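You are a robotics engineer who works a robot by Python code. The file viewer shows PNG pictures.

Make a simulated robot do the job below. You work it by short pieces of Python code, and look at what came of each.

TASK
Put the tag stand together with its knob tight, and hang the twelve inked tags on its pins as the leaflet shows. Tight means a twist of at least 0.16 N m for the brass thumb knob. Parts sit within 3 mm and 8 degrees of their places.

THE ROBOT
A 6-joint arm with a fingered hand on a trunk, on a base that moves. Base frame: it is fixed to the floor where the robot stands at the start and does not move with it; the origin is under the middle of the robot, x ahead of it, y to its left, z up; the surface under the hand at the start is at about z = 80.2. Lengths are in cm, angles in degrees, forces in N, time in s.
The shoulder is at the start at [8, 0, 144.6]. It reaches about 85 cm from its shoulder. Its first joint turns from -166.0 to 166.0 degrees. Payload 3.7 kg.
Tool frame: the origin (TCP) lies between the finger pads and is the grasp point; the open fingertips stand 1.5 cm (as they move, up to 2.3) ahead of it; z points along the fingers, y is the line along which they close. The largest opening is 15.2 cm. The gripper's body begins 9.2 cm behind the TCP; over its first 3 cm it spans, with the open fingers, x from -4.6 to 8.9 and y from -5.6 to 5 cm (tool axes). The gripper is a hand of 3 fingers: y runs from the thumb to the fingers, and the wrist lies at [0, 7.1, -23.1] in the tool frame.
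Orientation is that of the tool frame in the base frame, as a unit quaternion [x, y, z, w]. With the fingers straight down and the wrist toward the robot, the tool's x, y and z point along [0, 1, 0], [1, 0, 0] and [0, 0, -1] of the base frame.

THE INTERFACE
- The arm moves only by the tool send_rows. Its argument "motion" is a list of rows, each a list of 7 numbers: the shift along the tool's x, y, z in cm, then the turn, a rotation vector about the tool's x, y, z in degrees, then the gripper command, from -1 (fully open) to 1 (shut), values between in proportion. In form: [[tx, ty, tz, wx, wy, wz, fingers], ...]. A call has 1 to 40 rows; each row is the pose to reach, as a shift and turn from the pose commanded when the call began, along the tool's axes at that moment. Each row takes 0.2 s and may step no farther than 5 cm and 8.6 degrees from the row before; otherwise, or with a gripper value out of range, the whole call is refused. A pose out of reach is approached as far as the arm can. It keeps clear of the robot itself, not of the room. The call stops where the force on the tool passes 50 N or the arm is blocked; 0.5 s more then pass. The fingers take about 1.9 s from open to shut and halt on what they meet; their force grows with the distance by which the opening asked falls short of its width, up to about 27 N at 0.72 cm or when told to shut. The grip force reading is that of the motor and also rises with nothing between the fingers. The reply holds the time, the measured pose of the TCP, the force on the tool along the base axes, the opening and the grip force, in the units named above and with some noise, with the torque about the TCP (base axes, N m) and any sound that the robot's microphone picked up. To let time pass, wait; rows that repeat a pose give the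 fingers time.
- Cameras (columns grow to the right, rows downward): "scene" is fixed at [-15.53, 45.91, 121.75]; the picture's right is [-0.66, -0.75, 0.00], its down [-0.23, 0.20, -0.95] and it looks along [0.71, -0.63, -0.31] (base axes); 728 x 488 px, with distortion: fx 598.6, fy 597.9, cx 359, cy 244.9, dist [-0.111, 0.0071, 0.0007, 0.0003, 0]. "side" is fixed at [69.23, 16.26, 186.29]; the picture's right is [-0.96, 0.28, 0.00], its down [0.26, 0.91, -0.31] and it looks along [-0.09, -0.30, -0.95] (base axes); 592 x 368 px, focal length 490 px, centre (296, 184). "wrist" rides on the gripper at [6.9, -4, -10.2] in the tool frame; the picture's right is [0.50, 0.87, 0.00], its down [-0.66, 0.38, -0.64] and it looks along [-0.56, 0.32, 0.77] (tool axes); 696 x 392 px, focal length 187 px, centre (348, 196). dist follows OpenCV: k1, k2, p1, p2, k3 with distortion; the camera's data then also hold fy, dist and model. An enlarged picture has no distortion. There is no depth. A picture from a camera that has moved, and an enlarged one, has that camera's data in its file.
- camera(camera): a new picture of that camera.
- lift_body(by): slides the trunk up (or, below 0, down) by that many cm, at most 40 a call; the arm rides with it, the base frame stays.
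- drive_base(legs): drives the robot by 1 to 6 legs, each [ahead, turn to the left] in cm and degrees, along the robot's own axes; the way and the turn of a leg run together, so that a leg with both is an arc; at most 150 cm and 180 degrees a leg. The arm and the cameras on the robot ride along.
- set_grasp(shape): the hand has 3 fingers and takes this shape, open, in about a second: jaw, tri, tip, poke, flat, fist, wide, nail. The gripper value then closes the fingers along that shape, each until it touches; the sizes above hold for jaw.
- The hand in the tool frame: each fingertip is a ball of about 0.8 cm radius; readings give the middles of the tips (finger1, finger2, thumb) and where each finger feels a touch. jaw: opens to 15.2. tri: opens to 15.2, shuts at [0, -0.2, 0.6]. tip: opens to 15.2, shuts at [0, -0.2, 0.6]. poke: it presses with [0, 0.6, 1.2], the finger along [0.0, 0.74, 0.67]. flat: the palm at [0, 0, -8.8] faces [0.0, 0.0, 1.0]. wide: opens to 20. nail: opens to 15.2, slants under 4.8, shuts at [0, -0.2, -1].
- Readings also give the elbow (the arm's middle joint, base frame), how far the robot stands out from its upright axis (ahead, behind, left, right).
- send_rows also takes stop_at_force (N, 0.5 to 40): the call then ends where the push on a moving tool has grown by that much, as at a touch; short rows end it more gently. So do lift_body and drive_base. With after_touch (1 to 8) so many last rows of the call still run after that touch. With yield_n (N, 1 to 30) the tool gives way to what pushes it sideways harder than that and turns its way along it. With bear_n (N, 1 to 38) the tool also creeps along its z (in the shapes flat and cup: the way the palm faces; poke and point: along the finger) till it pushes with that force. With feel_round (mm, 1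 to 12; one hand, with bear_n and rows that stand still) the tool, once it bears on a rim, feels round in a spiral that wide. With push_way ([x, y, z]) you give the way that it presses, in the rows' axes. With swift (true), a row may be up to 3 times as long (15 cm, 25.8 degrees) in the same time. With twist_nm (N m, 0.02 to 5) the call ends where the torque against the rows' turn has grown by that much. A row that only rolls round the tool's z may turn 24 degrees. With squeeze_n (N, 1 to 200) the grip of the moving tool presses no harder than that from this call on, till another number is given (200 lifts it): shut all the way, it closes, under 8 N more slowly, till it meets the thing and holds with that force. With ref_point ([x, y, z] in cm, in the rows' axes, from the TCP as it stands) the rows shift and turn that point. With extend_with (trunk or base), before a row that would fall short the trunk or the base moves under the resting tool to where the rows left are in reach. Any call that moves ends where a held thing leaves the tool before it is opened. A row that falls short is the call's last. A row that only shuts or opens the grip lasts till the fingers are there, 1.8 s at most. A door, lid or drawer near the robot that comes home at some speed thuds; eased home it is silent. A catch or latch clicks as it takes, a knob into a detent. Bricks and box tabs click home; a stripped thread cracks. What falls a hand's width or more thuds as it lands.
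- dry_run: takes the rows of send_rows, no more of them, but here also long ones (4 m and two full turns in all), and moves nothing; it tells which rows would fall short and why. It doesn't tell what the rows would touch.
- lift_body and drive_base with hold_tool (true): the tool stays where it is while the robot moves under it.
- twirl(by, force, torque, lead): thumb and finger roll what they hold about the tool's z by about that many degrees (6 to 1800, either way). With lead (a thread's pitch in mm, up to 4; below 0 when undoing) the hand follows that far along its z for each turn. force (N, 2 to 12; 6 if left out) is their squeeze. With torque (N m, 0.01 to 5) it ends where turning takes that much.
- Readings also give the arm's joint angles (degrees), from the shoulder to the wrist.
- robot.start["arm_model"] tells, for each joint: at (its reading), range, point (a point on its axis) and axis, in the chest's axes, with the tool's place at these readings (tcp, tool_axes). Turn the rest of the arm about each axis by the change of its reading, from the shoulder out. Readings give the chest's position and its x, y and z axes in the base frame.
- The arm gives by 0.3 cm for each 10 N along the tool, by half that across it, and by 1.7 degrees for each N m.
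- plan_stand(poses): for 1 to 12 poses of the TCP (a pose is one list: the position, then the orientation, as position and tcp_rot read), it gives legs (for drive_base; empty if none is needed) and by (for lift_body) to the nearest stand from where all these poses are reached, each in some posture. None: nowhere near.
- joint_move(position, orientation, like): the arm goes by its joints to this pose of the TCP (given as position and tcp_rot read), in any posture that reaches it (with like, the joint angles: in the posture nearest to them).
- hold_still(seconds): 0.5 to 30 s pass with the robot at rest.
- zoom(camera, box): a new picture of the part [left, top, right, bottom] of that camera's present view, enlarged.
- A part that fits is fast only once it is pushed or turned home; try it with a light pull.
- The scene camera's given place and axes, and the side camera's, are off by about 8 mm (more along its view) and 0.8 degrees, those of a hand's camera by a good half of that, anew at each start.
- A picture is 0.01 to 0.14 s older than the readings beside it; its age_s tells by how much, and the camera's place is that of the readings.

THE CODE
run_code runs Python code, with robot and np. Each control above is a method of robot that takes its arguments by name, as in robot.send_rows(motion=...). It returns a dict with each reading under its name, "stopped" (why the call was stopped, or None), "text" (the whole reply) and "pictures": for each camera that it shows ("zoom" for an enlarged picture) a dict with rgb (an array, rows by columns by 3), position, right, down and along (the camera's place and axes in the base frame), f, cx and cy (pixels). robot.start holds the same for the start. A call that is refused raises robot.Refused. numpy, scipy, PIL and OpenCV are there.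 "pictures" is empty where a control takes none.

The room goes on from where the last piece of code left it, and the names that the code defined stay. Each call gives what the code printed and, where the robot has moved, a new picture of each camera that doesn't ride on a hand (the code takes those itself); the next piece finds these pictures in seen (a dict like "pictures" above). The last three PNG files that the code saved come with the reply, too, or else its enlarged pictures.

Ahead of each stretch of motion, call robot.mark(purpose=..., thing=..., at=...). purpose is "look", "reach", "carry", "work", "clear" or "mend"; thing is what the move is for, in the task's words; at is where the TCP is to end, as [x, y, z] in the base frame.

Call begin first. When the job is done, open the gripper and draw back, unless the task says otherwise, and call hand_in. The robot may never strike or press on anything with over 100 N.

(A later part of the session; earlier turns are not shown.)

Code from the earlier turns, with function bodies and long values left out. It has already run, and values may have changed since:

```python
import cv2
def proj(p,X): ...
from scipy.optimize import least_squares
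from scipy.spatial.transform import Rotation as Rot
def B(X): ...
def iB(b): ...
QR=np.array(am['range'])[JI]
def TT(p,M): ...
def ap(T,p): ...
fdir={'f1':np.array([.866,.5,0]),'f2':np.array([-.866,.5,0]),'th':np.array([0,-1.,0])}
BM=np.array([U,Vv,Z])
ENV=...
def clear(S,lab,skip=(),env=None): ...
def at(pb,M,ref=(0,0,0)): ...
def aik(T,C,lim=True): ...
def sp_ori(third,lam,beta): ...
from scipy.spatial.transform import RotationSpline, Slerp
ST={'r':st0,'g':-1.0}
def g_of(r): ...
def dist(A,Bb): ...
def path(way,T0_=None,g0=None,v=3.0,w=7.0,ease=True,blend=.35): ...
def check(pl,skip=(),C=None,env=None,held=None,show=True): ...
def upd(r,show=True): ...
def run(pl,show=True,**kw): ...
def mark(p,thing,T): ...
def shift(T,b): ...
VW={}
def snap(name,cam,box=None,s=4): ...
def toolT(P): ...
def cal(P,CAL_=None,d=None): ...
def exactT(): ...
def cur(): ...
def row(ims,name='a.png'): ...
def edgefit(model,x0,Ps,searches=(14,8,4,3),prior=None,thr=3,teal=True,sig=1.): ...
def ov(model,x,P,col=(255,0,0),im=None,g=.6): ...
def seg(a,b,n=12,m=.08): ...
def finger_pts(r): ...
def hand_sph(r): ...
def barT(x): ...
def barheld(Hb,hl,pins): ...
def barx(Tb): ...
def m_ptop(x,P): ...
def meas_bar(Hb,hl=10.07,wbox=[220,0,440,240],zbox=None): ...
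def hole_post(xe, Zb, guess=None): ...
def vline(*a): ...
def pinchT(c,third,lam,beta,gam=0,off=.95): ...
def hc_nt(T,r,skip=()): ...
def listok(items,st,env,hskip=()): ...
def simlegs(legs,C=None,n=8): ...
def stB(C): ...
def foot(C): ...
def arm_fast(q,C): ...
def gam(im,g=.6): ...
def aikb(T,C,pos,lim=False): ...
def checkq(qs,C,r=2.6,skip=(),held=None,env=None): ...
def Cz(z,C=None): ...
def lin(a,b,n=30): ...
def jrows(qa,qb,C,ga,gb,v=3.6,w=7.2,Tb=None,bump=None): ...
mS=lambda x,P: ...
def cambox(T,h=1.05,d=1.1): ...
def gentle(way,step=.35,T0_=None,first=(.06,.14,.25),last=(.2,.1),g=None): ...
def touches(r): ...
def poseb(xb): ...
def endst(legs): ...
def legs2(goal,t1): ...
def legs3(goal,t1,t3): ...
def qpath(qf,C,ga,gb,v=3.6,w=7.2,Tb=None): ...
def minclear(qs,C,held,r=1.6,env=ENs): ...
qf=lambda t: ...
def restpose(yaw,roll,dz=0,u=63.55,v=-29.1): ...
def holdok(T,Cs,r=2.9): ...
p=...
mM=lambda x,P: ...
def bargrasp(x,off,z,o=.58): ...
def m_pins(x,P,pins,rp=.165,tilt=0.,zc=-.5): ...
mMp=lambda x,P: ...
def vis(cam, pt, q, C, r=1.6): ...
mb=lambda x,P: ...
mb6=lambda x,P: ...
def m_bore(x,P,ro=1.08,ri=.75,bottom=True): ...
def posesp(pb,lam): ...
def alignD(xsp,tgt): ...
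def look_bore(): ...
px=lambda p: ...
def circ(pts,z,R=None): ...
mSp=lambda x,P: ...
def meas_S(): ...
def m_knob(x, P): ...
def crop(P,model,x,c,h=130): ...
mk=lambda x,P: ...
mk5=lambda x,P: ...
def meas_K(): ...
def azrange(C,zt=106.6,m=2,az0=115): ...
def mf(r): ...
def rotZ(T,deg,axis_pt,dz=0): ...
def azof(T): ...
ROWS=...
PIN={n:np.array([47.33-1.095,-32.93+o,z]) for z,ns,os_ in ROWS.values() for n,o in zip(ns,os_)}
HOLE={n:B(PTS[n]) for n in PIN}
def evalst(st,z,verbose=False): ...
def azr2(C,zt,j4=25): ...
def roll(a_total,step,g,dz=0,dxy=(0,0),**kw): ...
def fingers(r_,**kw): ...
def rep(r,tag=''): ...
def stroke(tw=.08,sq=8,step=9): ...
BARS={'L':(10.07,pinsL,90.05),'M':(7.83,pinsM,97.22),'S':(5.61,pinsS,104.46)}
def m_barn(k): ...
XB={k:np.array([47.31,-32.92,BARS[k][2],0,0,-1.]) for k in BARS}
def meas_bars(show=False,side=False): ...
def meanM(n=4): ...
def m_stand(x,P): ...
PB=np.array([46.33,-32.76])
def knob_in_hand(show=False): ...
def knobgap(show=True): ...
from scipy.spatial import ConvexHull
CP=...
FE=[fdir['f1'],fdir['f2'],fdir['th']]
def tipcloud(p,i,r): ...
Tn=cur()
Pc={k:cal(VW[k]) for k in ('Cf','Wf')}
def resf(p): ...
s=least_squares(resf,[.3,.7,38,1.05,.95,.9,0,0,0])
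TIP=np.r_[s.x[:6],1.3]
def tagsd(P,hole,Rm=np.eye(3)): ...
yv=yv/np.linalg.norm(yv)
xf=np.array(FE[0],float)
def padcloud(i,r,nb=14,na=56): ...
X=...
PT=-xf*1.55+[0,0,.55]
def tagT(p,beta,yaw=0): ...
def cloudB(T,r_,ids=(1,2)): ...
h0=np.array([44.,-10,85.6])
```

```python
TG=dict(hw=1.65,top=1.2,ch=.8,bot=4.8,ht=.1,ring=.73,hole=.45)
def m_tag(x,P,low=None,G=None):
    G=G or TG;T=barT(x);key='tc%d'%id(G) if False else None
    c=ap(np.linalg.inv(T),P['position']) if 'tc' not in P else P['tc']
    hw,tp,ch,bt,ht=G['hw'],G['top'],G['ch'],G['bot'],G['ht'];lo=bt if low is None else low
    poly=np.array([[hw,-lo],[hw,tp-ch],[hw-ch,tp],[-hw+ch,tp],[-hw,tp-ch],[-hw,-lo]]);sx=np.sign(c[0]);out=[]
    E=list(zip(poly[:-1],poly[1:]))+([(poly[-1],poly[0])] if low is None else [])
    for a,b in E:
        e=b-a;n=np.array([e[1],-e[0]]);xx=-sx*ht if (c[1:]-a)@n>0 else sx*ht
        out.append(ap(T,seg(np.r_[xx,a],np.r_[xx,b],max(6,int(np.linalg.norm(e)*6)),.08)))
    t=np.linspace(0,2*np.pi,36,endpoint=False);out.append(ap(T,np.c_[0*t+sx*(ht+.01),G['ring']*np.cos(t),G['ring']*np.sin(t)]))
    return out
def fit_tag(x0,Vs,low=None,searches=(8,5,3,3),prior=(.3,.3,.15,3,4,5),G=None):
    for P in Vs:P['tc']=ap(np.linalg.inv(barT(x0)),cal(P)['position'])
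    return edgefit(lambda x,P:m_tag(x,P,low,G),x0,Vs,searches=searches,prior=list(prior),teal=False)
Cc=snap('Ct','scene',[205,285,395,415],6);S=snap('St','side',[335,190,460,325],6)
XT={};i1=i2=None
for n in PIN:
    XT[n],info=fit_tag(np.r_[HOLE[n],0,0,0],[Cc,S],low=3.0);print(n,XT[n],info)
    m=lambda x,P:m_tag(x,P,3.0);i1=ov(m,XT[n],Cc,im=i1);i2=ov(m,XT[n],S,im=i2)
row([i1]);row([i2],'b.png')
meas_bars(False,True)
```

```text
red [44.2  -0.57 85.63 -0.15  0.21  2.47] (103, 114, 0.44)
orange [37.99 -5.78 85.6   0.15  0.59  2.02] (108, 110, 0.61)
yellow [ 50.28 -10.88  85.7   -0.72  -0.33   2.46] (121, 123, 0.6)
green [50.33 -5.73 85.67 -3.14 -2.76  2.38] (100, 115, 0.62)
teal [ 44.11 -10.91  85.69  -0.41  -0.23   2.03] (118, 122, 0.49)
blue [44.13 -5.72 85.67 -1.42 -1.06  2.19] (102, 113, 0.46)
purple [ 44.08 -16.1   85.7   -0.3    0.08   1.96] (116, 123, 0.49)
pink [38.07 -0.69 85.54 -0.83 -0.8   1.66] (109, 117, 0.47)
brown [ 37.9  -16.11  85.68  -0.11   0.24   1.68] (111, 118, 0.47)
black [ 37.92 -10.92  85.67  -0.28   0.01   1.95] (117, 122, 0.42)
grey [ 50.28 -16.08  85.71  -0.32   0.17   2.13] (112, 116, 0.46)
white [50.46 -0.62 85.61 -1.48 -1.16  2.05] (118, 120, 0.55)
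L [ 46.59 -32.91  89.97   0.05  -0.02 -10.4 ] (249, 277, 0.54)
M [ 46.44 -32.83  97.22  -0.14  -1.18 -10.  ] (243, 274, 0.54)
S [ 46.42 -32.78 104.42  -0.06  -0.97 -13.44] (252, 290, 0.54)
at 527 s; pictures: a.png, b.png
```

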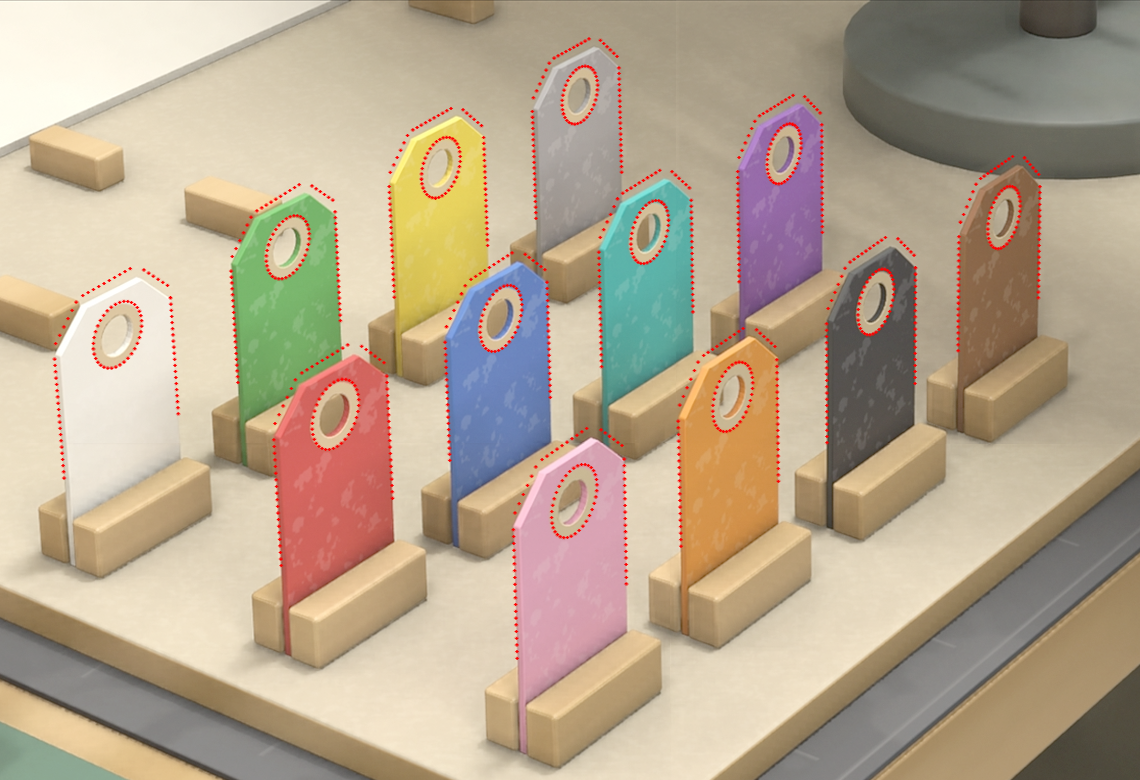

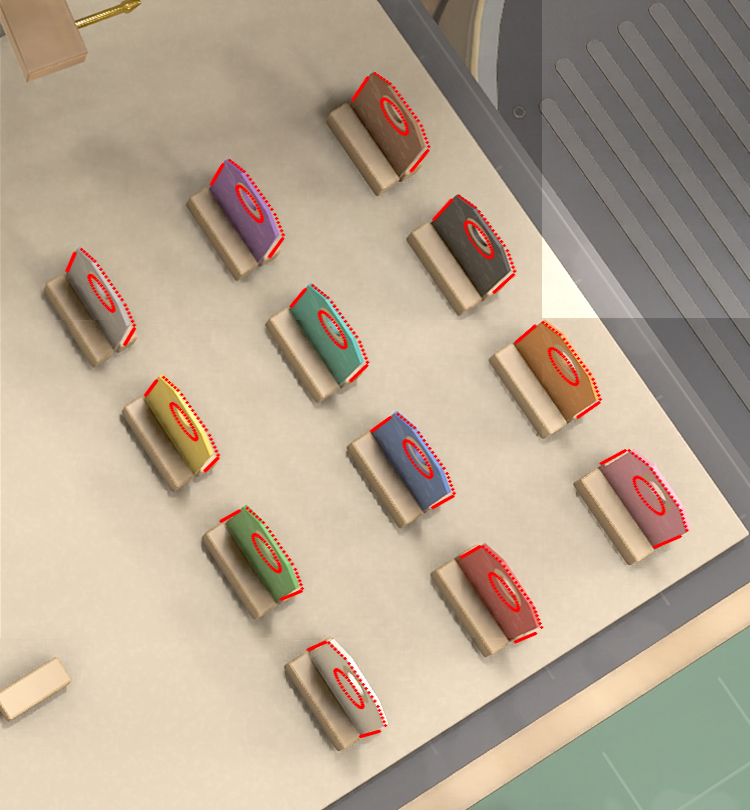

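```python
GRID={'pink':(0,0),'orange':(0,1),'black':(0,2),'brown':(0,3),'red':(1,0),'blue':(1,1),'teal':(1,2),'purple':(1,3),'white':(2,0),'green':(2,1),'yellow':(2,2),'grey':(2,3)}
def gridx(p,n): i,j=GRID[n];return np.array([p[0]+i*p[2],p[1]-j*p[3],p[4],0,0,p[5]])
def m_all(p,P):
    G=dict(hw=p[6],top=p[7],ch=p[8],bot=4.8,ht=p[9],ring=p[10]);P.pop('tc',None)
    o=np.zeros(3) if P['cam']=='scene' else iB([p[11],p[12],0])
    return [c+o for n in GRID for c in m_tag(gridx(p,n),P,2.8,G)]
p,info=edgefit(m_all,[37.87,-.55,6.2,5.2,85.63,0,1.65,1.0,.8,.1,.72,0,0],[Cc,S],searches=(8,5,3,3),prior=[.3,.3,.1,.1,.2,2,.2,.3,.2,.05,.1,.1,.1],teal=False);print(p,info)
row([ov(m_all,p,Cc)]);row([ov(m_all,p,S)],'b.png')
```

```text
Traceback (most recent call last):
  File "code178", line 7, in <module>
    p,info=edgefit(m_all,[37.87,-.55,6.2,5.2,85.63,0,1.65,1.0,.8,.1,.72,0,0],[Cc,S],searches=(8,5,3,3),prior=[.3,.3,.1,.1,.2,2,.2,.3,.2,.05,.1,.1,.1],teal=False);print(p,info)
           ~~~~~~~^^^^^^^^^^^^^^^^^^^^^^^^^^^^^^^^^^^^^^^^^^^^^^^^^^^^^^^^^^^^^^^^^^^^^^^^^^^^^^^^^^^^^^^^^^^^^^^^^^^^^^^^^^^^^^^^^^^^^^^^^^^^^^^^^^^^^^^^^^^^^^^
  File "code41", line 29, in edgefit
    s=least_squares(f,x,loss='cauchy',f_scale=max(.8,sr/5));x=s.x
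  File "code41", line 26, in f
    r=[(((np.vstack([proj(P,c) for c in model(x,P)])-tg)*nr).sum(1))[ok]/sig for P,(tg,nr,ok) in zip(Pc,M)]
          ~~~~~~~~~~~~~~~~~~~~~~~~~~~~~~~~~~~~~~~~~~^~~
ValueError: operands could not be broadcast together with shapes (1104,2) (1128,2)
at 527 s; pictures: none, as the robot has not moved
```

```python
def m_tag(x,P,low=None,G=None):
    G=G or TG;T=barT(x)
    c=ap(np.linalg.inv(T),P['position']) if 'tc' not in P else P['tc']
    hw,tp,ch,bt,ht=G['hw'],G['top'],G['ch'],G['bot'],G['ht'];lo=bt if low is None else low
    poly=np.array([[hw,-lo],[hw,tp-ch],[hw-ch,tp],[-hw+ch,tp],[-hw,tp-ch],[-hw,-lo]]);sx=np.sign(c[0]);out=[]
    E=list(zip(poly[:-1],poly[1:]))+([(poly[-1],poly[0])] if low is None else [])
    for (a,b),k in zip(E,(24,8,10,8,24,14)):
        e=b-a;n=np.array([e[1],-e[0]]);xx=-sx*ht if (c[1:]-a)@n>0 else sx*ht
        out.append(ap(T,seg(np.r_[xx,a],np.r_[xx,b],k,.08)))
    t=np.linspace(0,2*np.pi,36,endpoint=False);out.append(ap(T,np.c_[0*t+sx*(ht+.01),G['ring']*np.cos(t),G['ring']*np.sin(t)]))
    return out
p,info=edgefit(m_all,[37.87,-.55,6.2,5.2,85.63,0,1.65,1.0,.8,.1,.72,0,0],[Cc,S],searches=(6,4,3,3),prior=[.3,.3,.1,.1,.2,2,.2,.3,.2,.05,.1,.1,.1],teal=False);print(p,info)
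row([ov(m_all,p,Cc)]);row([ov(m_all,p,S)],'b.png')
```

```text
[37.76 -0.31  6.18  5.2  85.79 -0.22  1.59  1.    0.79  0.07  0.7   0.13 -0.32] (2309, 2348, 0.3)
at 527 s; pictures: a.png, b.png
```

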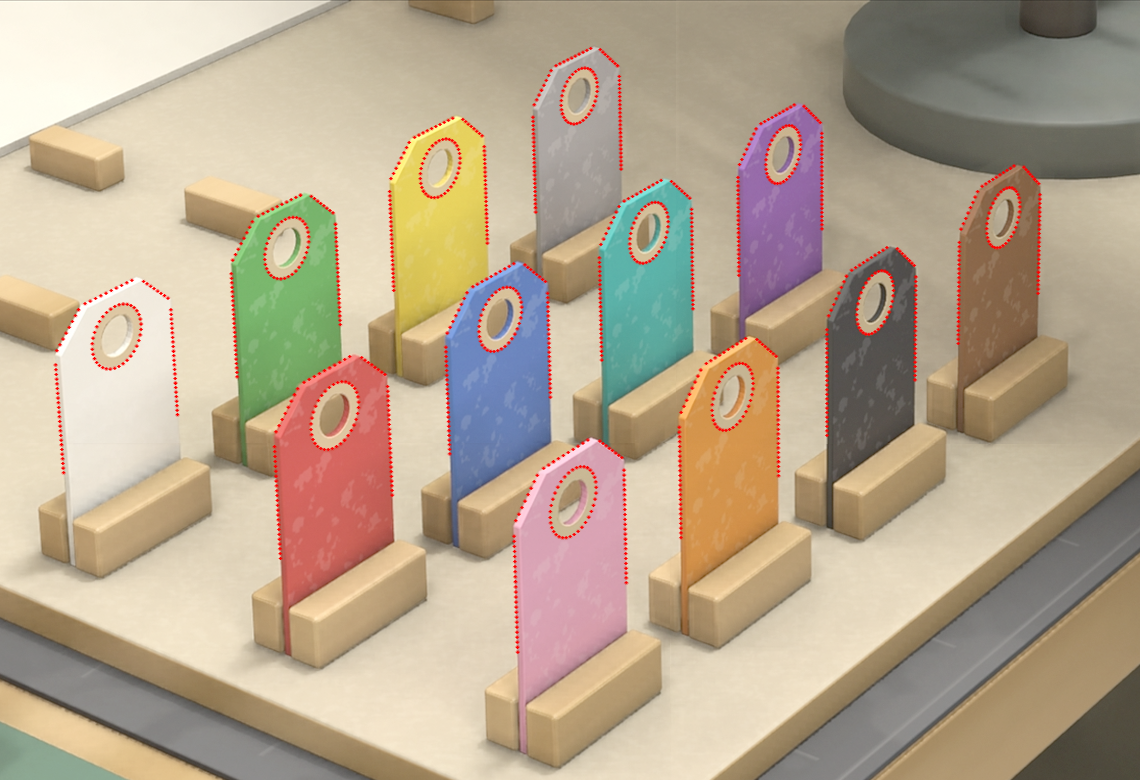

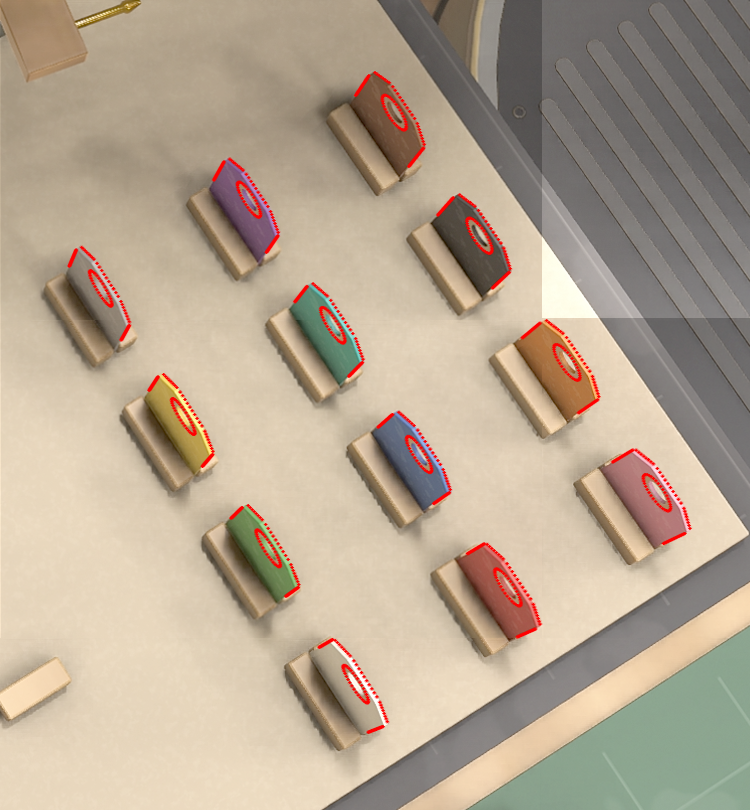

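```python
TG=dict(hw=1.6,top=1.0,ch=.8,bot=4.8,ht=.09,ring=.7,hole=.45)
def tagsd(P,hole,Rm=np.eye(3)):
    Q=(P-hole)@Rm;p=np.c_[np.abs(Q[:,1]),Q[:,2]]
    poly=np.array([[-1,1.0],[.8,1.0],[1.6,.2],[1.6,-4.8],[-1,-4.8]]);d=np.full(len(p),9e9);ins=np.ones(len(p),bool)
    for a,b in zip(poly[:-1],poly[1:]):
        e=b-a;t=np.clip((p-a)@e/(e@e),0,1);d=np.minimum(d,np.linalg.norm(p-a-t[:,None]*e,axis=1));ins&=((p-a)@[-e[1],e[0]])<0
    d2=np.where(ins,-d,d);dx=np.abs(Q[:,0])-.1
    return np.where(ins&(dx<0),d2,np.hypot(np.maximum(d2,0),np.maximum(dx,0)))
from functools import lru_cache
_pc=padcloud
@lru_cache(None)
def pad(i,r): return _pc(i,r,10,36)
def cloudB(T,r_,ids=(1,2)): return np.vstack([ap(T,pad(i,round(float(r_),2))) for i in ids])@BM.T
PT=-xf*1.55+[0,0,.6]
def tagT(p,beta,yaw=0): return at(p,sp_ori('f1',180+yaw,beta),PT)
h0=np.array([44.,-10,85.6])
print('beta dz off: own(open r) front(f1) neighbour')
for beta in (-6,0,6):
  for dz in (.3,.5,.7):
    for off in (0,-.2):
        T=tagT(h0+[off,0,dz],beta)
        rc=next(r_ for r_ in np.arange(3.1,2,-.02) if tagsd(cloudB(T,r_),h0).min()<0)
        ro=rc+.22
        print(beta,dz,off,'rc',round(rc,2),'front',round(tagsd(cloudB(T,ro,(0,)),h0-[6.2,0,0]).min(),2),'nb',[round(float(tagsd(cloudB(T,r_),h0+[0,5.2,0]).min()),2) for r_ in (rc-.15,ro)])
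```

```text
beta dz off: own(open r) front(f1) neighbour
-6 0.3 0 rc 2.78 front 0.07 nb [-0.04, -0.27]
-6 0.3 -0.2 rc 2.78 front -0.2 nb [-0.05, -0.26]
-6 0.5 0 rc 2.72 front 0.19 nb [0.1, -0.12]
-6 0.5 -0.2 rc 2.72 front 0.04 nb [0.1, -0.13]
-6 0.7 0 rc 2.62 front 0.36 nb [0.28, 0.04]
-6 0.7 -0.2 rc 2.58 front 0.22 nb [0.32, 0.08]
0 0.3 0 rc 2.78 front -0.58 nb [-0.04, -0.26]
0 0.3 -0.2 rc 2.78 front -0.83 nb [-0.04, -0.26]
0 0.5 0 rc 2.72 front -0.28 nb [0.1, -0.12]
0 0.5 -0.2 rc 2.72 front -0.52 nb [0.11, -0.13]
0 0.7 0 rc 2.62 front 0.02 nb [0.28, 0.04]
0 0.7 -0.2 rc 2.56 front -0.12 nb [0.34, 0.09]
6 0.3 0 rc 2.78 front -1.11 nb [-0.04, -0.23]
6 0.3 -0.2 rc 2.78 front -1.33 nb [-0.03, -0.25]
6 0.5 0 rc 2.7 front -0.92 nb [0.11, -0.11]
6 0.5 -0.2 rc 2.72 front -1.14 nb [0.11, -0.11]
6 0.7 0 rc 2.6 front -0.63 nb [0.29, 0.05]
6 0.7 -0.2 rc 2.6 front -0.85 nb [0.3, 0.06]
at 527 s; pictures: none, as the robot has not moved
```

```python
def set_stand():
    global PB
    for k in [k for k in ENV if k[:2] in('pL','pM','pS') or k[:3]=='bar']:ENV.pop(k)
    for k in BARS:
        x=XB[k];Rm=Rot.from_euler('z',x[5],degrees=True).as_matrix();hl,pins,_=BARS[k];c=np.r_[x[:2],x[2]-.5]
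        ENV['bar'+k]=('b',c,[1.1,hl,.5],Rm)
        for i,y in enumerate(pins):ENV['p%s%d'%(k,i)]=('b',c+Rm@[-2.36,y,0],[1.27,.22,.22],Rm)
    c=np.mean([XB[k][:2] for k in BARS],0);PB=c
    ENV['spP']=('c',c,1.1,82.8,103.45);ENV['post']=('c',c,1.4,104.4,106.2);ENV['base']=('c',c,5.4,80.75,82.8)
SLOT={n:(k,o) for k,(z,ns,os_) in ROWS.items() for n,o in zip(ns,os_)}
def pinpt(n,d,x=None):
    k,o=SLOT[n];x=XB[k] if x is None else x;return B(ap(barT(x),[-1.095-d,o,-.5]))
XB['L']=np.array([46.55,-32.91,90.0,0,0,-10.4]);XB['M']=np.array([46.46,-32.83,97.22,0,0,-10.1]);XB['S']=np.array([46.44,-32.78,104.44,0,0,-13.4]);set_stand()
TAGKEYS=list(PIN)+['h'+n for n in PIN]
for n in PIN:
    out=[]
    for beta in (6,10,14,18,22,26):
        T=tagT(pinpt(n,1.0)+[0,0,.3],beta,XB[SLOT[n][0]][5])
        S_,lab=hand_sph(3.0);keep=[i for i,l in enumerate(lab) if l[-1] not in '89'];S_=S_[keep];S_[:,:3]=ap(T,S_[:,:3])
        c=clear(S_,[lab[i] for i in keep],skip=TAGKEYS)[0];out.append((beta,c[0],c[1]+':'+c[2]))
    print(n,out)
```

```text
red [(6, -0.46, 'barM:th3'), (10, -0.16, 'barM:th3'), (14, 0.22, 'barM:th3'), (18, 0.48, 'pM3:th1'), (22, 0.59, 'pM3:th1'), (26, 0.79, 'pL3:th7')]
orange [(6, -2.32, 'pS2:body'), (10, -1.39, 'pS2:body'), (14, -0.45, 'pS2:body'), (18, -0.14, 'spP:th6'), (22, -0.03, 'spP:th7'), (26, 0.09, 'spP:th7')]
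yellow [(6, -2.52, 'pS1:body'), (10, -1.6, 'pS1:body'), (14, -0.67, 'pS1:body'), (18, 0.28, 'pS1:body'), (22, 0.52, 'pM2:f21'), (26, 0.79, 'pL1:th7')]
green [(6, -2.71, 'pS0:body'), (10, -1.81, 'pS0:body'), (14, -0.88, 'pS0:body'), (18, -0.13, 'spP:f26'), (22, 0.01, 'spP:f27'), (26, 0.12, 'spP:f27')]
teal [(6, -0.44, 'barM:f23'), (10, -0.12, 'barM:f23'), (14, 0.26, 'barM:f23'), (18, 0.41, 'pM0:f21'), (22, 0.55, 'pM0:f21'), (26, 0.79, 'pL1:f27')]
blue [(6, -0.32, 'barS:th3'), (10, 0.02, 'barS:th3'), (14, 0.3, 'spP:th4'), (18, 0.59, 'spP:th4'), (22, 0.68, 'pS1:th3'), (26, 0.71, 'pS1:th3')]
purple [(6, -0.49, 'barS:th3'), (10, -0.21, 'barS:th3'), (14, 0.17, 'barS:th3'), (18, 0.34, 'pS2:f21'), (22, 0.49, 'spP:th7'), (26, 0.59, 'spP:th7')]
pink [(6, -0.3, 'barS:f23'), (10, 0.04, 'barS:f23'), (14, 0.27, 'pS1:f21'), (18, 0.24, 'pS1:f21'), (22, 0.42, 'pS1:f21'), (26, 0.6, 'spP:f27')]
brown [(6, -0.48, 'barS:f23'), (10, -0.18, 'barS:f23'), (14, 0.2, 'barS:f23'), (18, 0.2, 'pS0:f21'), (22, 0.28, 'pS0:f21'), (26, 0.53, 'pS0:f22')]
black [(6, -0.61, 'post:th7'), (10, -0.51, 'post:th7'), (14, -0.4, 'post:th7'), (18, -0.28, 'post:th7'), (22, -0.17, 'post:th7'), (26, -0.05, 'post:th7')]
grey [(6, 0.5, 'barS:th7'), (10, 0.57, 'barS:th7'), (14, 0.64, 'barS:th7'), (18, 0.71, 'barS:th7'), (22, 0.78, 'barS:th7'), (26, 0.79, 'pS0:th7')]
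white [(6, -0.65, 'post:f27'), (10, -0.54, 'post:f27'), (14, -0.43, 'post:f27'), (18, -0.31, 'post:f27'), (22, -0.2, 'post:f27'), (26, -0.08, 'post:f27')]
at 527 s; pictures: none, as the robot has not moved
```

```python
XT={n:np.array([37.87+6.2*i,-.58-5.2*j,85.68,0,0,0.]) for n,(i,j) in GRID.items()}
INRACK=set(PIN);HUNG={}
for n in PIN:
    ENV[n]=('b',XT[n][:3]+[0,0,-1.9],[.1,1.6,2.9])
# beta at pick, pinch height over the hole, forward offset, beta at hang, distance from the bar at release
PLAN={'red':(-5,.5,0,14,1.0),'teal':(-5,.5,0,14,1.0),'yellow':(20,.45,-.2,26,.95),'orange':(20,.45,-.2,26,1.65),'green':(-5,.5,0,17,1.6),
'pink':(22,.35,-.2,28,.95),'blue':(22,.35,-.2,28,.95),'brown':(22,.4,-.2,28,1.65),'purple':(22,.35,-.2,28,1.65),'black':(26,.35,-.2,33,1.0),'white':(26,.35,-.2,33,1.0),'grey':(22,.35,-.2,28,1.65)}
def pickT(n): b,dz,off,_,_=PLAN[n];return tagT(XT[n][:3]+[off,0,dz],b)
def hangx(n,d,tilt,dz=0):
    yaw=XB[SLOT[n][0]][5];Rm=Rot.from_euler('z',yaw,degrees=True)*Rot.from_euler('y',-tilt,degrees=True)
    return np.r_[pinpt(n,d)+[0,0,dz],np.degrees(Rm.as_rotvec())]
for z in (138,141,144,146.6):
    C=Cz(z);m=[]
    for n in PLAN:
        Hb=np.linalg.inv(pickT(n))@barT(XT[n]);tl=PLAN[n][3]-PLAN[n][0]
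        for T in (pickT(n),shift(pickT(n),[0,0,7]),poseb(hangx(n,PLAN[n][4],tl)),poseb(hangx(n,5,tl))):
            q=aik(T,C,False);m.append((-99,n) if q is None else (round(float(min((q-QR[:,0]).min(),(QR[:,1]-q).min(),q[2]-15,-q[4]-10)),1),n))
    print(z,sorted(m)[:4])
n='red';Hb=np.linalg.inv(pickT(n))@barT(XT[n]);print(dist(poseb(hangx(n,1,19)),tagT(B(ap(poseb(hangx(n,1,19)),PT)),14,-10.4)))
```

```text
138 [(9.8, 'red'), (15.2, 'teal'), (18.3, 'black'), (20.0, 'green')]
141 [(14.3, 'red'), (19.9, 'teal'), (22.1, 'black'), (24.6, 'grey')]
144 [(18.0, 'green'), (19.0, 'red'), (24.8, 'teal'), (26.3, 'black')]
146.6 [(-99, 'green'), (23.4, 'red'), (29.2, 'teal'), (29.3, 'yellow')]
(np.float64(7.32410687763558e-15), np.float64(6.830522327219235e-15))
at 527 s; pictures: none, as the robot has not moved
```

```python
S1=snap('s_now','scene');S2=snap('sd_now','side');W=snap('w_now','wrist')
row([gam(S1['rgb'],.8)],'a.png');row([gam(S2['rgb'],.8),gam(W['rgb'],.8)],'b.png')
Cc=snap('Cs','scene',[230,130,450,300],4);row([gam(Cc['rgb'],.8)],'c.png')
```

```text
at 527 s; pictures: a.png, b.png, c.png
```

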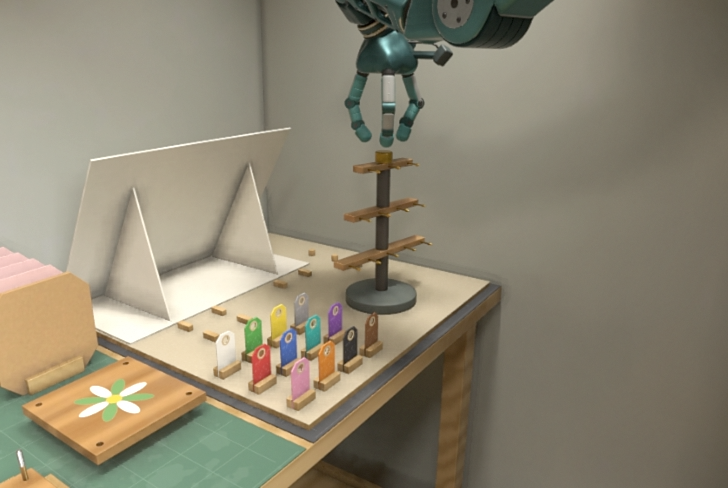

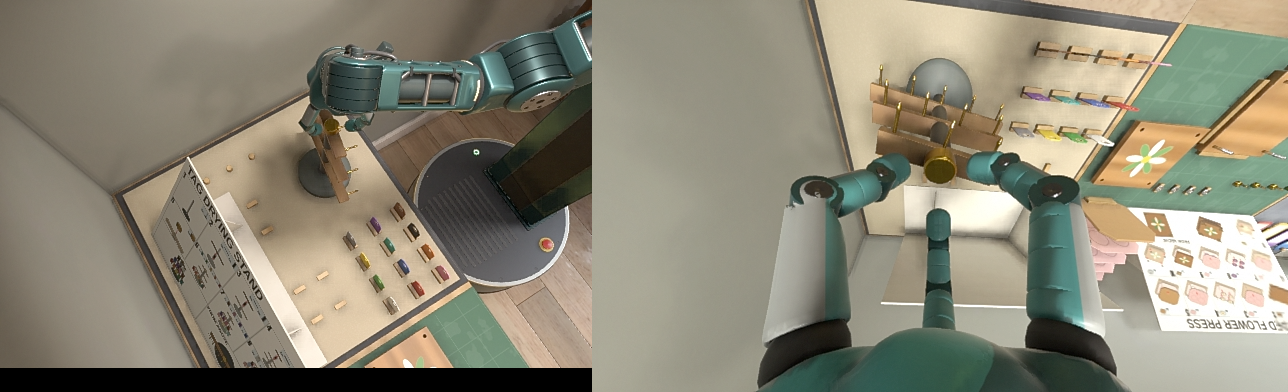

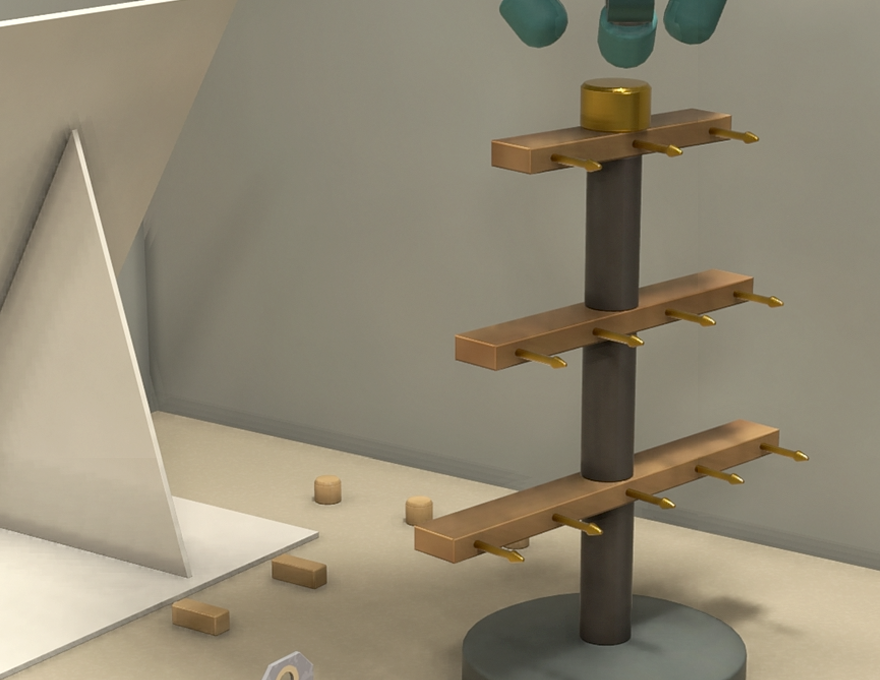

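```python
n='red'
Tp=pickT(n);Tpre=shift(Tp,[0,0,2.3]);Thi=shift(Tpre,[0,0,4.0])
c0=cur();print(B(c0[:3,3]),B(Tpre[:3,3]),azof(c0),azof(Tp))
def mid(A,Bb,t,db=(0,0,0)):
    M=Slerp([0,1],Rot.from_matrix([A[:3,:3],Bb[:3,:3]]))(t).as_matrix();return shift(TT(A[:3,3]*(1-t)+Bb[:3,3]*t,M),db)
w1=shift(mid(c0,Thi,.0),[0,2,1.2]);w2=mid(c0,Thi,.45);w2[2,3]=108
pl=path([(w1,None),(w2,None),(Thi,g_of(3.0))],v=3.2,w=7)
check(pl)
C2=Cz(142.64)
for b in [(0,0,0)]:
    check(gentle([Tp],T0_=Tpre,g=g_of(3.0)),skip=(n,),C=C2)
print(aik(Tpre,C2),aik(Tp,C2),ST['r']['joint angles'])
```

```text
[ 46.44 -32.86 109.22] [42.58 -0.58 89.21] 65.25532790286715 119.90550140628265
rows 14 unreach [] clear [(1.98, 'post', 'th', 1), (3.13, 'pS2', 'th', 3), (3.15, 'barS', 'th', 3), (4.01, 'pS1', 'th', 1), (4.04, 'pS2', 'f1', 0)]
  qmin [ -19.   26.   64.  -44. -113. -114.] qmax [  18.   48.   85.  -37.  -90. -100.] maxstep [3. 3. 6. 1. 3. 4.]
rows 10 unreach [] clear [(-0.58, 'blue', 'th', 9), (0.01, 'pink', 'f1', 9), (2.7, 'orange', 'f1', 9), (13.3, 'column', 'arm', 0), (19.65, 'pink', 'fore', 9)]
  qmin [ -19.   26.   63.  -38.  -90. -105.] qmax [ -19.   27.   69.  -37.  -86. -102.] maxstep [0. 0. 1. 0. 1. 0.]
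[ -18.78   26.26   69.    -37.45  -90.3  -105.32] [ -18.78   26.69   63.27  -37.55  -86.08 -102.09] [18.9, 48.5, 0.0, 61.6, -42.6, -108.4, -99.4]
at 527 s; pictures: none, as the robot has not moved
```

```python
def padclear(T,r_,ids=(0,1,2),names=None):
    out={}
    for i in ids:
        P=cloudB(T,r_,(i,))
        for m in INRACK:
            d=tagsd(P,XT[m][:3],Rot.from_rotvec(np.radians(XT[m][3:])).as_matrix()).min()
            if d<.8:out[(['f1','f2','th'][i],m)]=round(float(d),2)
    return out
for r_ in (3.1,3.0,2.9,2.8,2.75,2.7):
    print(r_,padclear(Tp,r_))
for dz in (2.3,1.5,1,.6,.3):print(dz,padclear(shift(Tp,[0,0,dz]),3.0))
```

```text
3.1 {('f1', 'pink'): 0.06, ('f2', 'red'): 0.29, ('th', 'red'): 0.29, ('th', 'blue'): -0.24}
3.0 {('f1', 'pink'): 0.1, ('f2', 'red'): 0.21, ('th', 'red'): 0.21, ('th', 'blue'): -0.15}
2.9 {('f1', 'pink'): 0.16, ('f2', 'red'): 0.13, ('th', 'red'): 0.13, ('th', 'blue'): -0.1}
2.8 {('f1', 'pink'): 0.23, ('f2', 'red'): 0.04, ('th', 'red'): 0.04, ('th', 'blue'): -0.04}
2.75 {('f1', 'pink'): 0.26, ('f2', 'red'): 0.01, ('th', 'red'): 0.01, ('th', 'blue'): 0.01}
2.7 {('f1', 'pink'): 0.28, ('f2', 'red'): -0.02, ('th', 'red'): -0.02, ('th', 'blue'): 0.01}
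2.3 {}
1.5 {('th', 'blue'): 0.78}
1 {('f1', 'pink'): 0.6, ('f2', 'red'): 0.77, ('th', 'red'): 0.77, ('th', 'blue'): 0.43}
0.6 {('f1', 'pink'): 0.39, ('f2', 'red'): 0.5, ('th', 'red'): 0.5, ('th', 'blue'): 0.14}
0.3 {('f1', 'pink'): 0.25, ('f2', 'red'): 0.32, ('th', 'red'): 0.32, ('th', 'blue'): -0.02}
at 527 s; pictures: none, as the robot has not moved
```

```python
mark('reach','red tag',Tp)
pl=path([(w1,None),(w2,None),(Thi,g_of(2.95))],v=3.2,w=7)
o,bad=check(pl)
if not bad and o[0][0]>1.5:
    r=run(pl,squeeze_n=4)
    if not r['stopped']:
        r=upd(robot.lift_body(by=-4.0))
W=snap('w_red0','wrist');print(barx(cur()),barx(Tpre),np.hypot(*np.array(ST['r']['fingertips'])[:,:2].T))
im=None
for m in INRACK: im=ov(lambda x,P:m_tag(x,P,3.5),XT[m],W,im=im)
row([cv2.resize(im,None,fx=2,fy=2)],'a.png')
```

```text
rows 14 unreach [] clear [(1.98, 'post', 'th', 1), (3.13, 'pS2', 'th', 3), (3.15, 'barS', 'th', 3), (4.01, 'pS1', 'th', 1), (4.04, 'pS2', 'f1', 0)]
  qmin [ -19.   26.   64.  -44. -113. -114.] qmax [  18.   48.   85.  -37.  -90. -100.] maxstep [3. 3. 6. 1. 3. 4.]
t 530.8 B [42.57 -0.32 93.26] F [ 0.28 -1.63  0.1 ] open 4.44 gf 0.1 q [-19.2, 26.7, 0.0, 68.3, -37.6, -90.7, -105.0] zc 146.64 ["joints allow a turn about the tool's z of: [70.0, -60.0]", 'stops so far: 1']
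t 531.8 B [42.64 -0.21 89.27] F [-0.23  0.68  0.5 ] open 4.44 gf 0.0 q [-19.2, 26.7, 0.0, 68.3, -37.6, -90.6, -104.9] zc 142.72 ['stops so far: 1']
[  42.58   -0.28   89.25   45.06 -168.97   -1.82] [  42.58   -0.58   89.21   45.33 -169.19   -1.98] [2.99 3.   3.01]
at 532 s; pictures: scene, side, a.png
```

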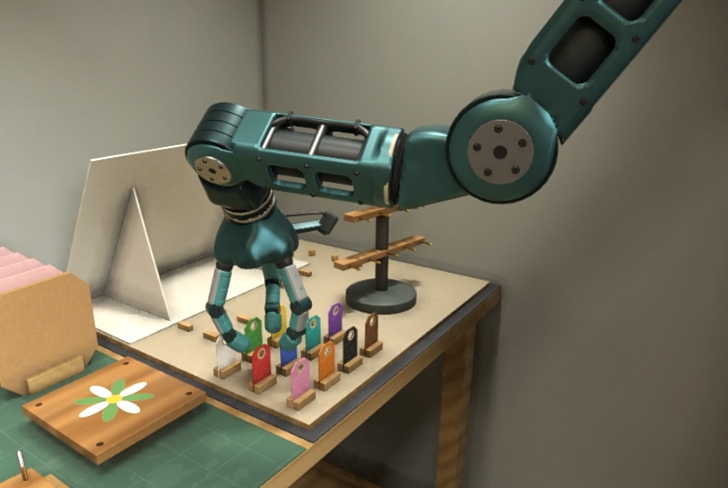

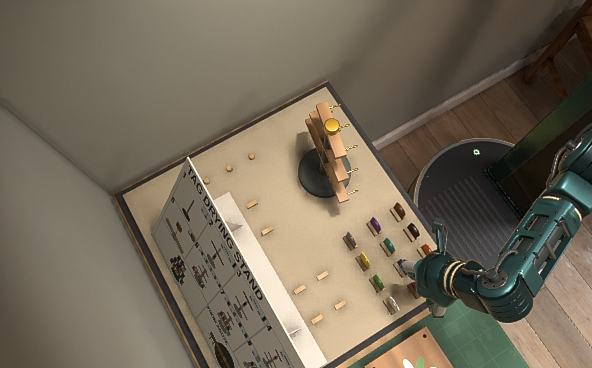

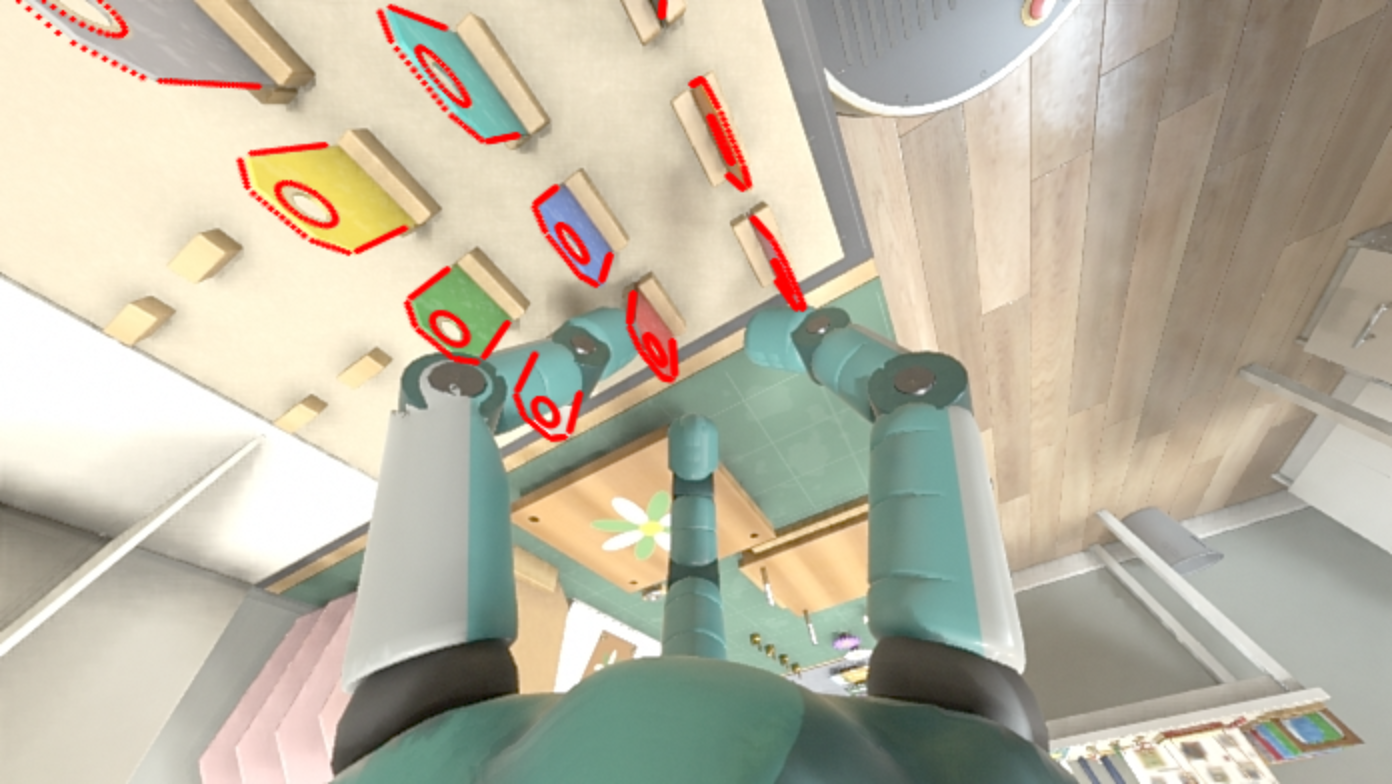

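```python
def rtips(): return np.hypot(*np.array(ST['r']['fingertips'])[:,:2].T)
def handmask(P,rs=None,grow=.15):
    rs=rtips() if rs is None else rs
    Pc=cal(P);T=toolT(P);M=np.zeros(P['rgb'].shape[:2],np.uint8)
    for (f,e),rr in zip(fdir.items(),rs):
        pts=finger_pts(rr);pts=np.vstack([pts[i]+(pts[i+1]-pts[i])*a for i in range(len(pts)-1) for a in(0,.25,.5,.75)]+[pts[-1]])
        for p in pts:
            X=ap(T,e*p[0]+[0,0,p[1]]);z=(X-Pc['position'])@Pc['along']
            if z<1:continue
            d=X-Pc['position'];d/=np.linalg.norm(d);a=np.cross(d,Pc['down']);a/=np.linalg.norm(a);b=np.cross(d,a);t=np.linspace(0,6.283,20)[:,None]
            uv=proj(Pc,X+(1.05+grow)*(np.cos(t)*a+np.sin(t)*b));cv2.fillConvexPoly(M,np.int32(np.clip(uv,-5000,8000)),1)
    P['hm']=M;H,W_=M.shape
    P['mask']=lambda x,y:M[np.clip(y.astype(int),0,H-1),np.clip(x.astype(int),0,W_-1)]==0
    return M
def fit_rack(W,names,x0=np.zeros(3),searches=(12,7,4,3)):
    tc={m:ap(np.linalg.inv(barT(XT[m])),cal(W)['position']) for m in names}
    def model(x,P):
        out=[]
        for m in names:
            Q=dict(P);Q['tc']=tc[m];cs=m_tag(XT[m]+np.r_[x,0,0,0],Q,3.3)
            if abs(tc[m][0])/np.linalg.norm(tc[m])<.15:cs=cs[:-1]
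            out+=cs
        return out
    x,info=edgefit(model,x0,[W],searches=searches,prior=[.5,.5,.5],teal=False);return x,info,model
W=snap('w_red1','wrist',[110,20,420,230],4);handmask(W)
x,info,model=fit_rack(W,['red','blue','green','teal','yellow','pink','orange']);print(x,info)
for nm in (['red'],['red','blue'],['blue','green'],['teal','yellow']):print(nm,fit_rack(W,nm,x)[:2])
im=ov(model,x,W,g=1.2);c,_=cv2.findContours(W['hm'],cv2.RETR_LIST,cv2.CHAIN_APPROX_NONE);cv2.drawContours(im,c,-1,(255,255,0),1);row([im])
```

```text
[-0.07  0.11 -0.  ] (458, 479, 0.6)
['red'] (array([ 0.29,  0.75, -1.  ]), (63, 71, 0.46))
['red', 'blue'] (array([-0.06,  0.12, -0.  ]), (176, 176, 0.57))
['blue', 'green'] (array([-0.07,  0.12, -0.  ]), (159, 160, 0.55))
['teal', 'yellow'] (array([-0.06,  0.1 , -0.03]), (140, 145, 0.45))
at 532 s; pictures: a.png
```

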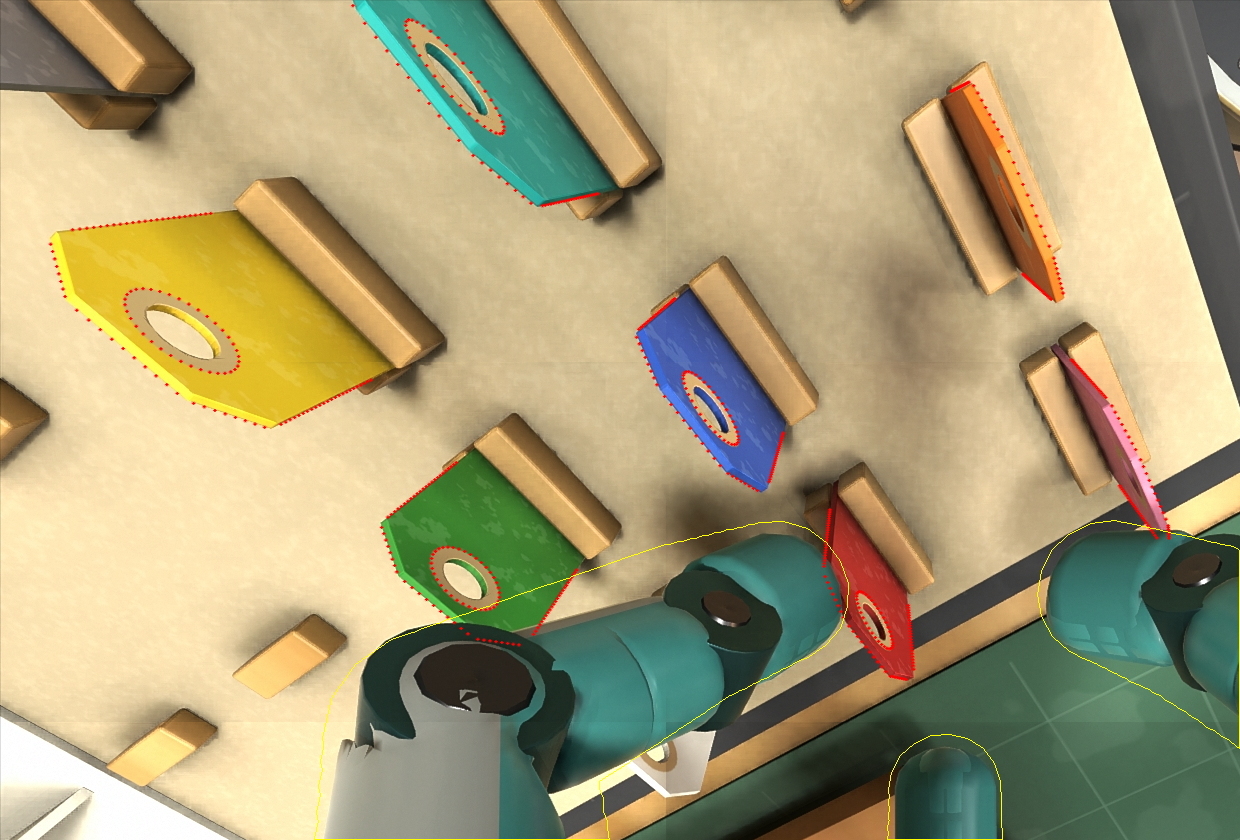

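```python
OFF=x.copy()
Tp=shift(pickT('red'),OFF+[0,.04,0])
pl=gentle([Tp],step=.5,first=(.2,.4),last=(.25,.12,.0001))
r=run(pl,stop_at_force=4)
print(B(cur()[:3,3])-B(Tp[:3,3]),dist(cur(),Tp))
W=snap('w_red2','wrist',[250,110,420,250],5);row([W['rgb']])
```

```text
t 533.7 B [42.59 -0.64 86.79] F [ 0.55 -0.25  0.3 ] open 4.44 gf 0.0 q [-18.8, 26.4, 0.0, 63.2, -37.6, -85.8, -101.7] zc 142.72 ["joints allow a turn about the tool's z of: [50.0, -60.0]", 'stops so far: 1']
[-0.07 -0.1  -0.22] (np.float64(0.25407466564737774), np.float64(0.25580539113756523))
at 534 s; pictures: scene, side, a.png
```

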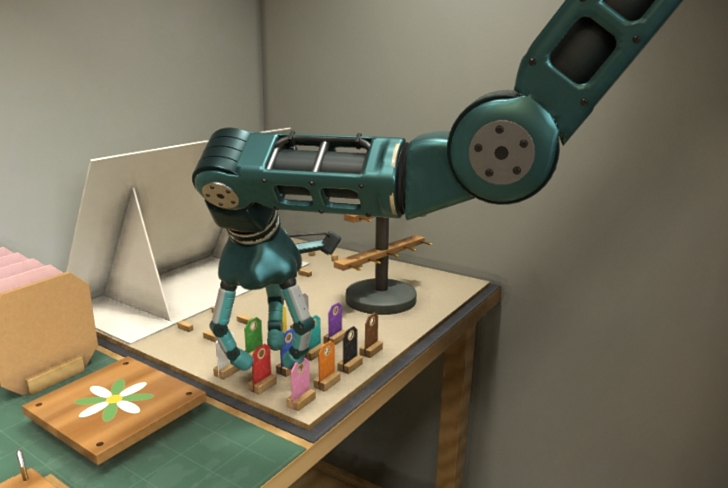

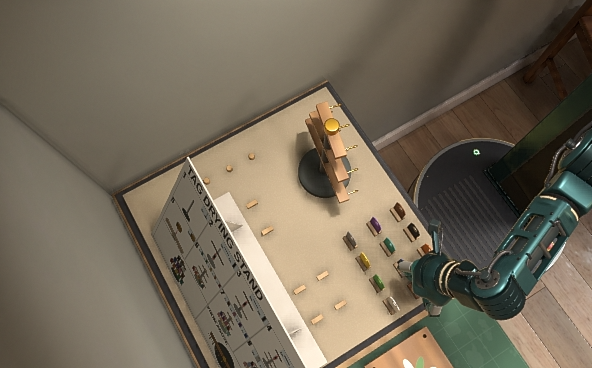

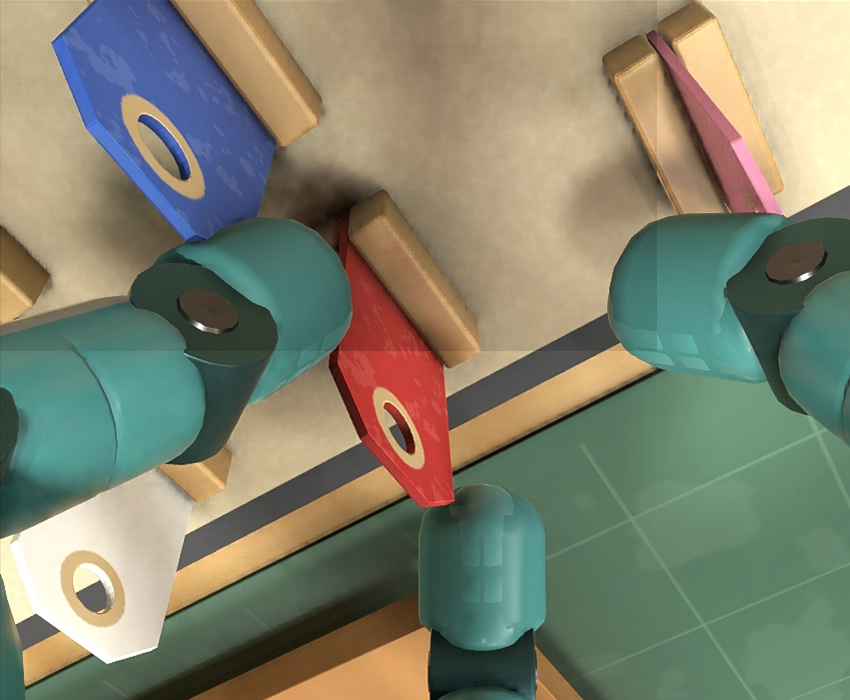

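```python
T=exactT();print(B(T[:3,3])-B(Tp[:3,3]),B(toolT(W)[:3,3])-B(Tp[:3,3]))
W=snap('w_red3','wrist',[60,10,440,260],3);handmask(W)
x,info,model=fit_rack(W,['red','blue','green','white','pink','orange'],OFF);print(x,info)
for m in ['red','blue','pink','green','white']:
    xm,info=fit_tag(XT[m]+np.r_[x,0,0,0],[W],low=3.3,prior=(.1,.2,.03,1,3,1));print(m,xm-XT[m]-np.r_[x,0,0,0],info)
print(padclear(shift(T,-x),3.0),padclear(shift(T,-x),2.75))
row([ov(model,x,W,g=1)])
```

```text
[-0.07 -0.1  -0.22] [-0.07 -0.1  -0.22]
[-0.1   0.16  0.  ] (327, 328, 0.5)
red [ 0.   -0.01 -0.    1.52 -0.66 -0.17] (71, 72, 0.49)
blue [-0.01 -0.    0.    0.14 -0.3  -0.3 ] (82, 83, 0.42)
pink [-0.21 -0.05 -0.    0.01  0.38  8.29] (38, 41, 0.41)
green [-0.02 -0.   -0.    0.17 -0.51 -0.06] (48, 48, 0.36)
white [ 0.01 -0.01  0.    0.2  -0.22  0.39] (72, 72, 0.19)
{('f1', 'pink'): -0.09, ('f2', 'red'): 0.06, ('th', 'red'): 0.28, ('th', 'blue'): -0.37} {('f1', 'pink'): 0.09, ('f2', 'red'): -0.12, ('th', 'red'): 0.06, ('th', 'blue'): -0.21}
at 534 s; pictures: a.png
```

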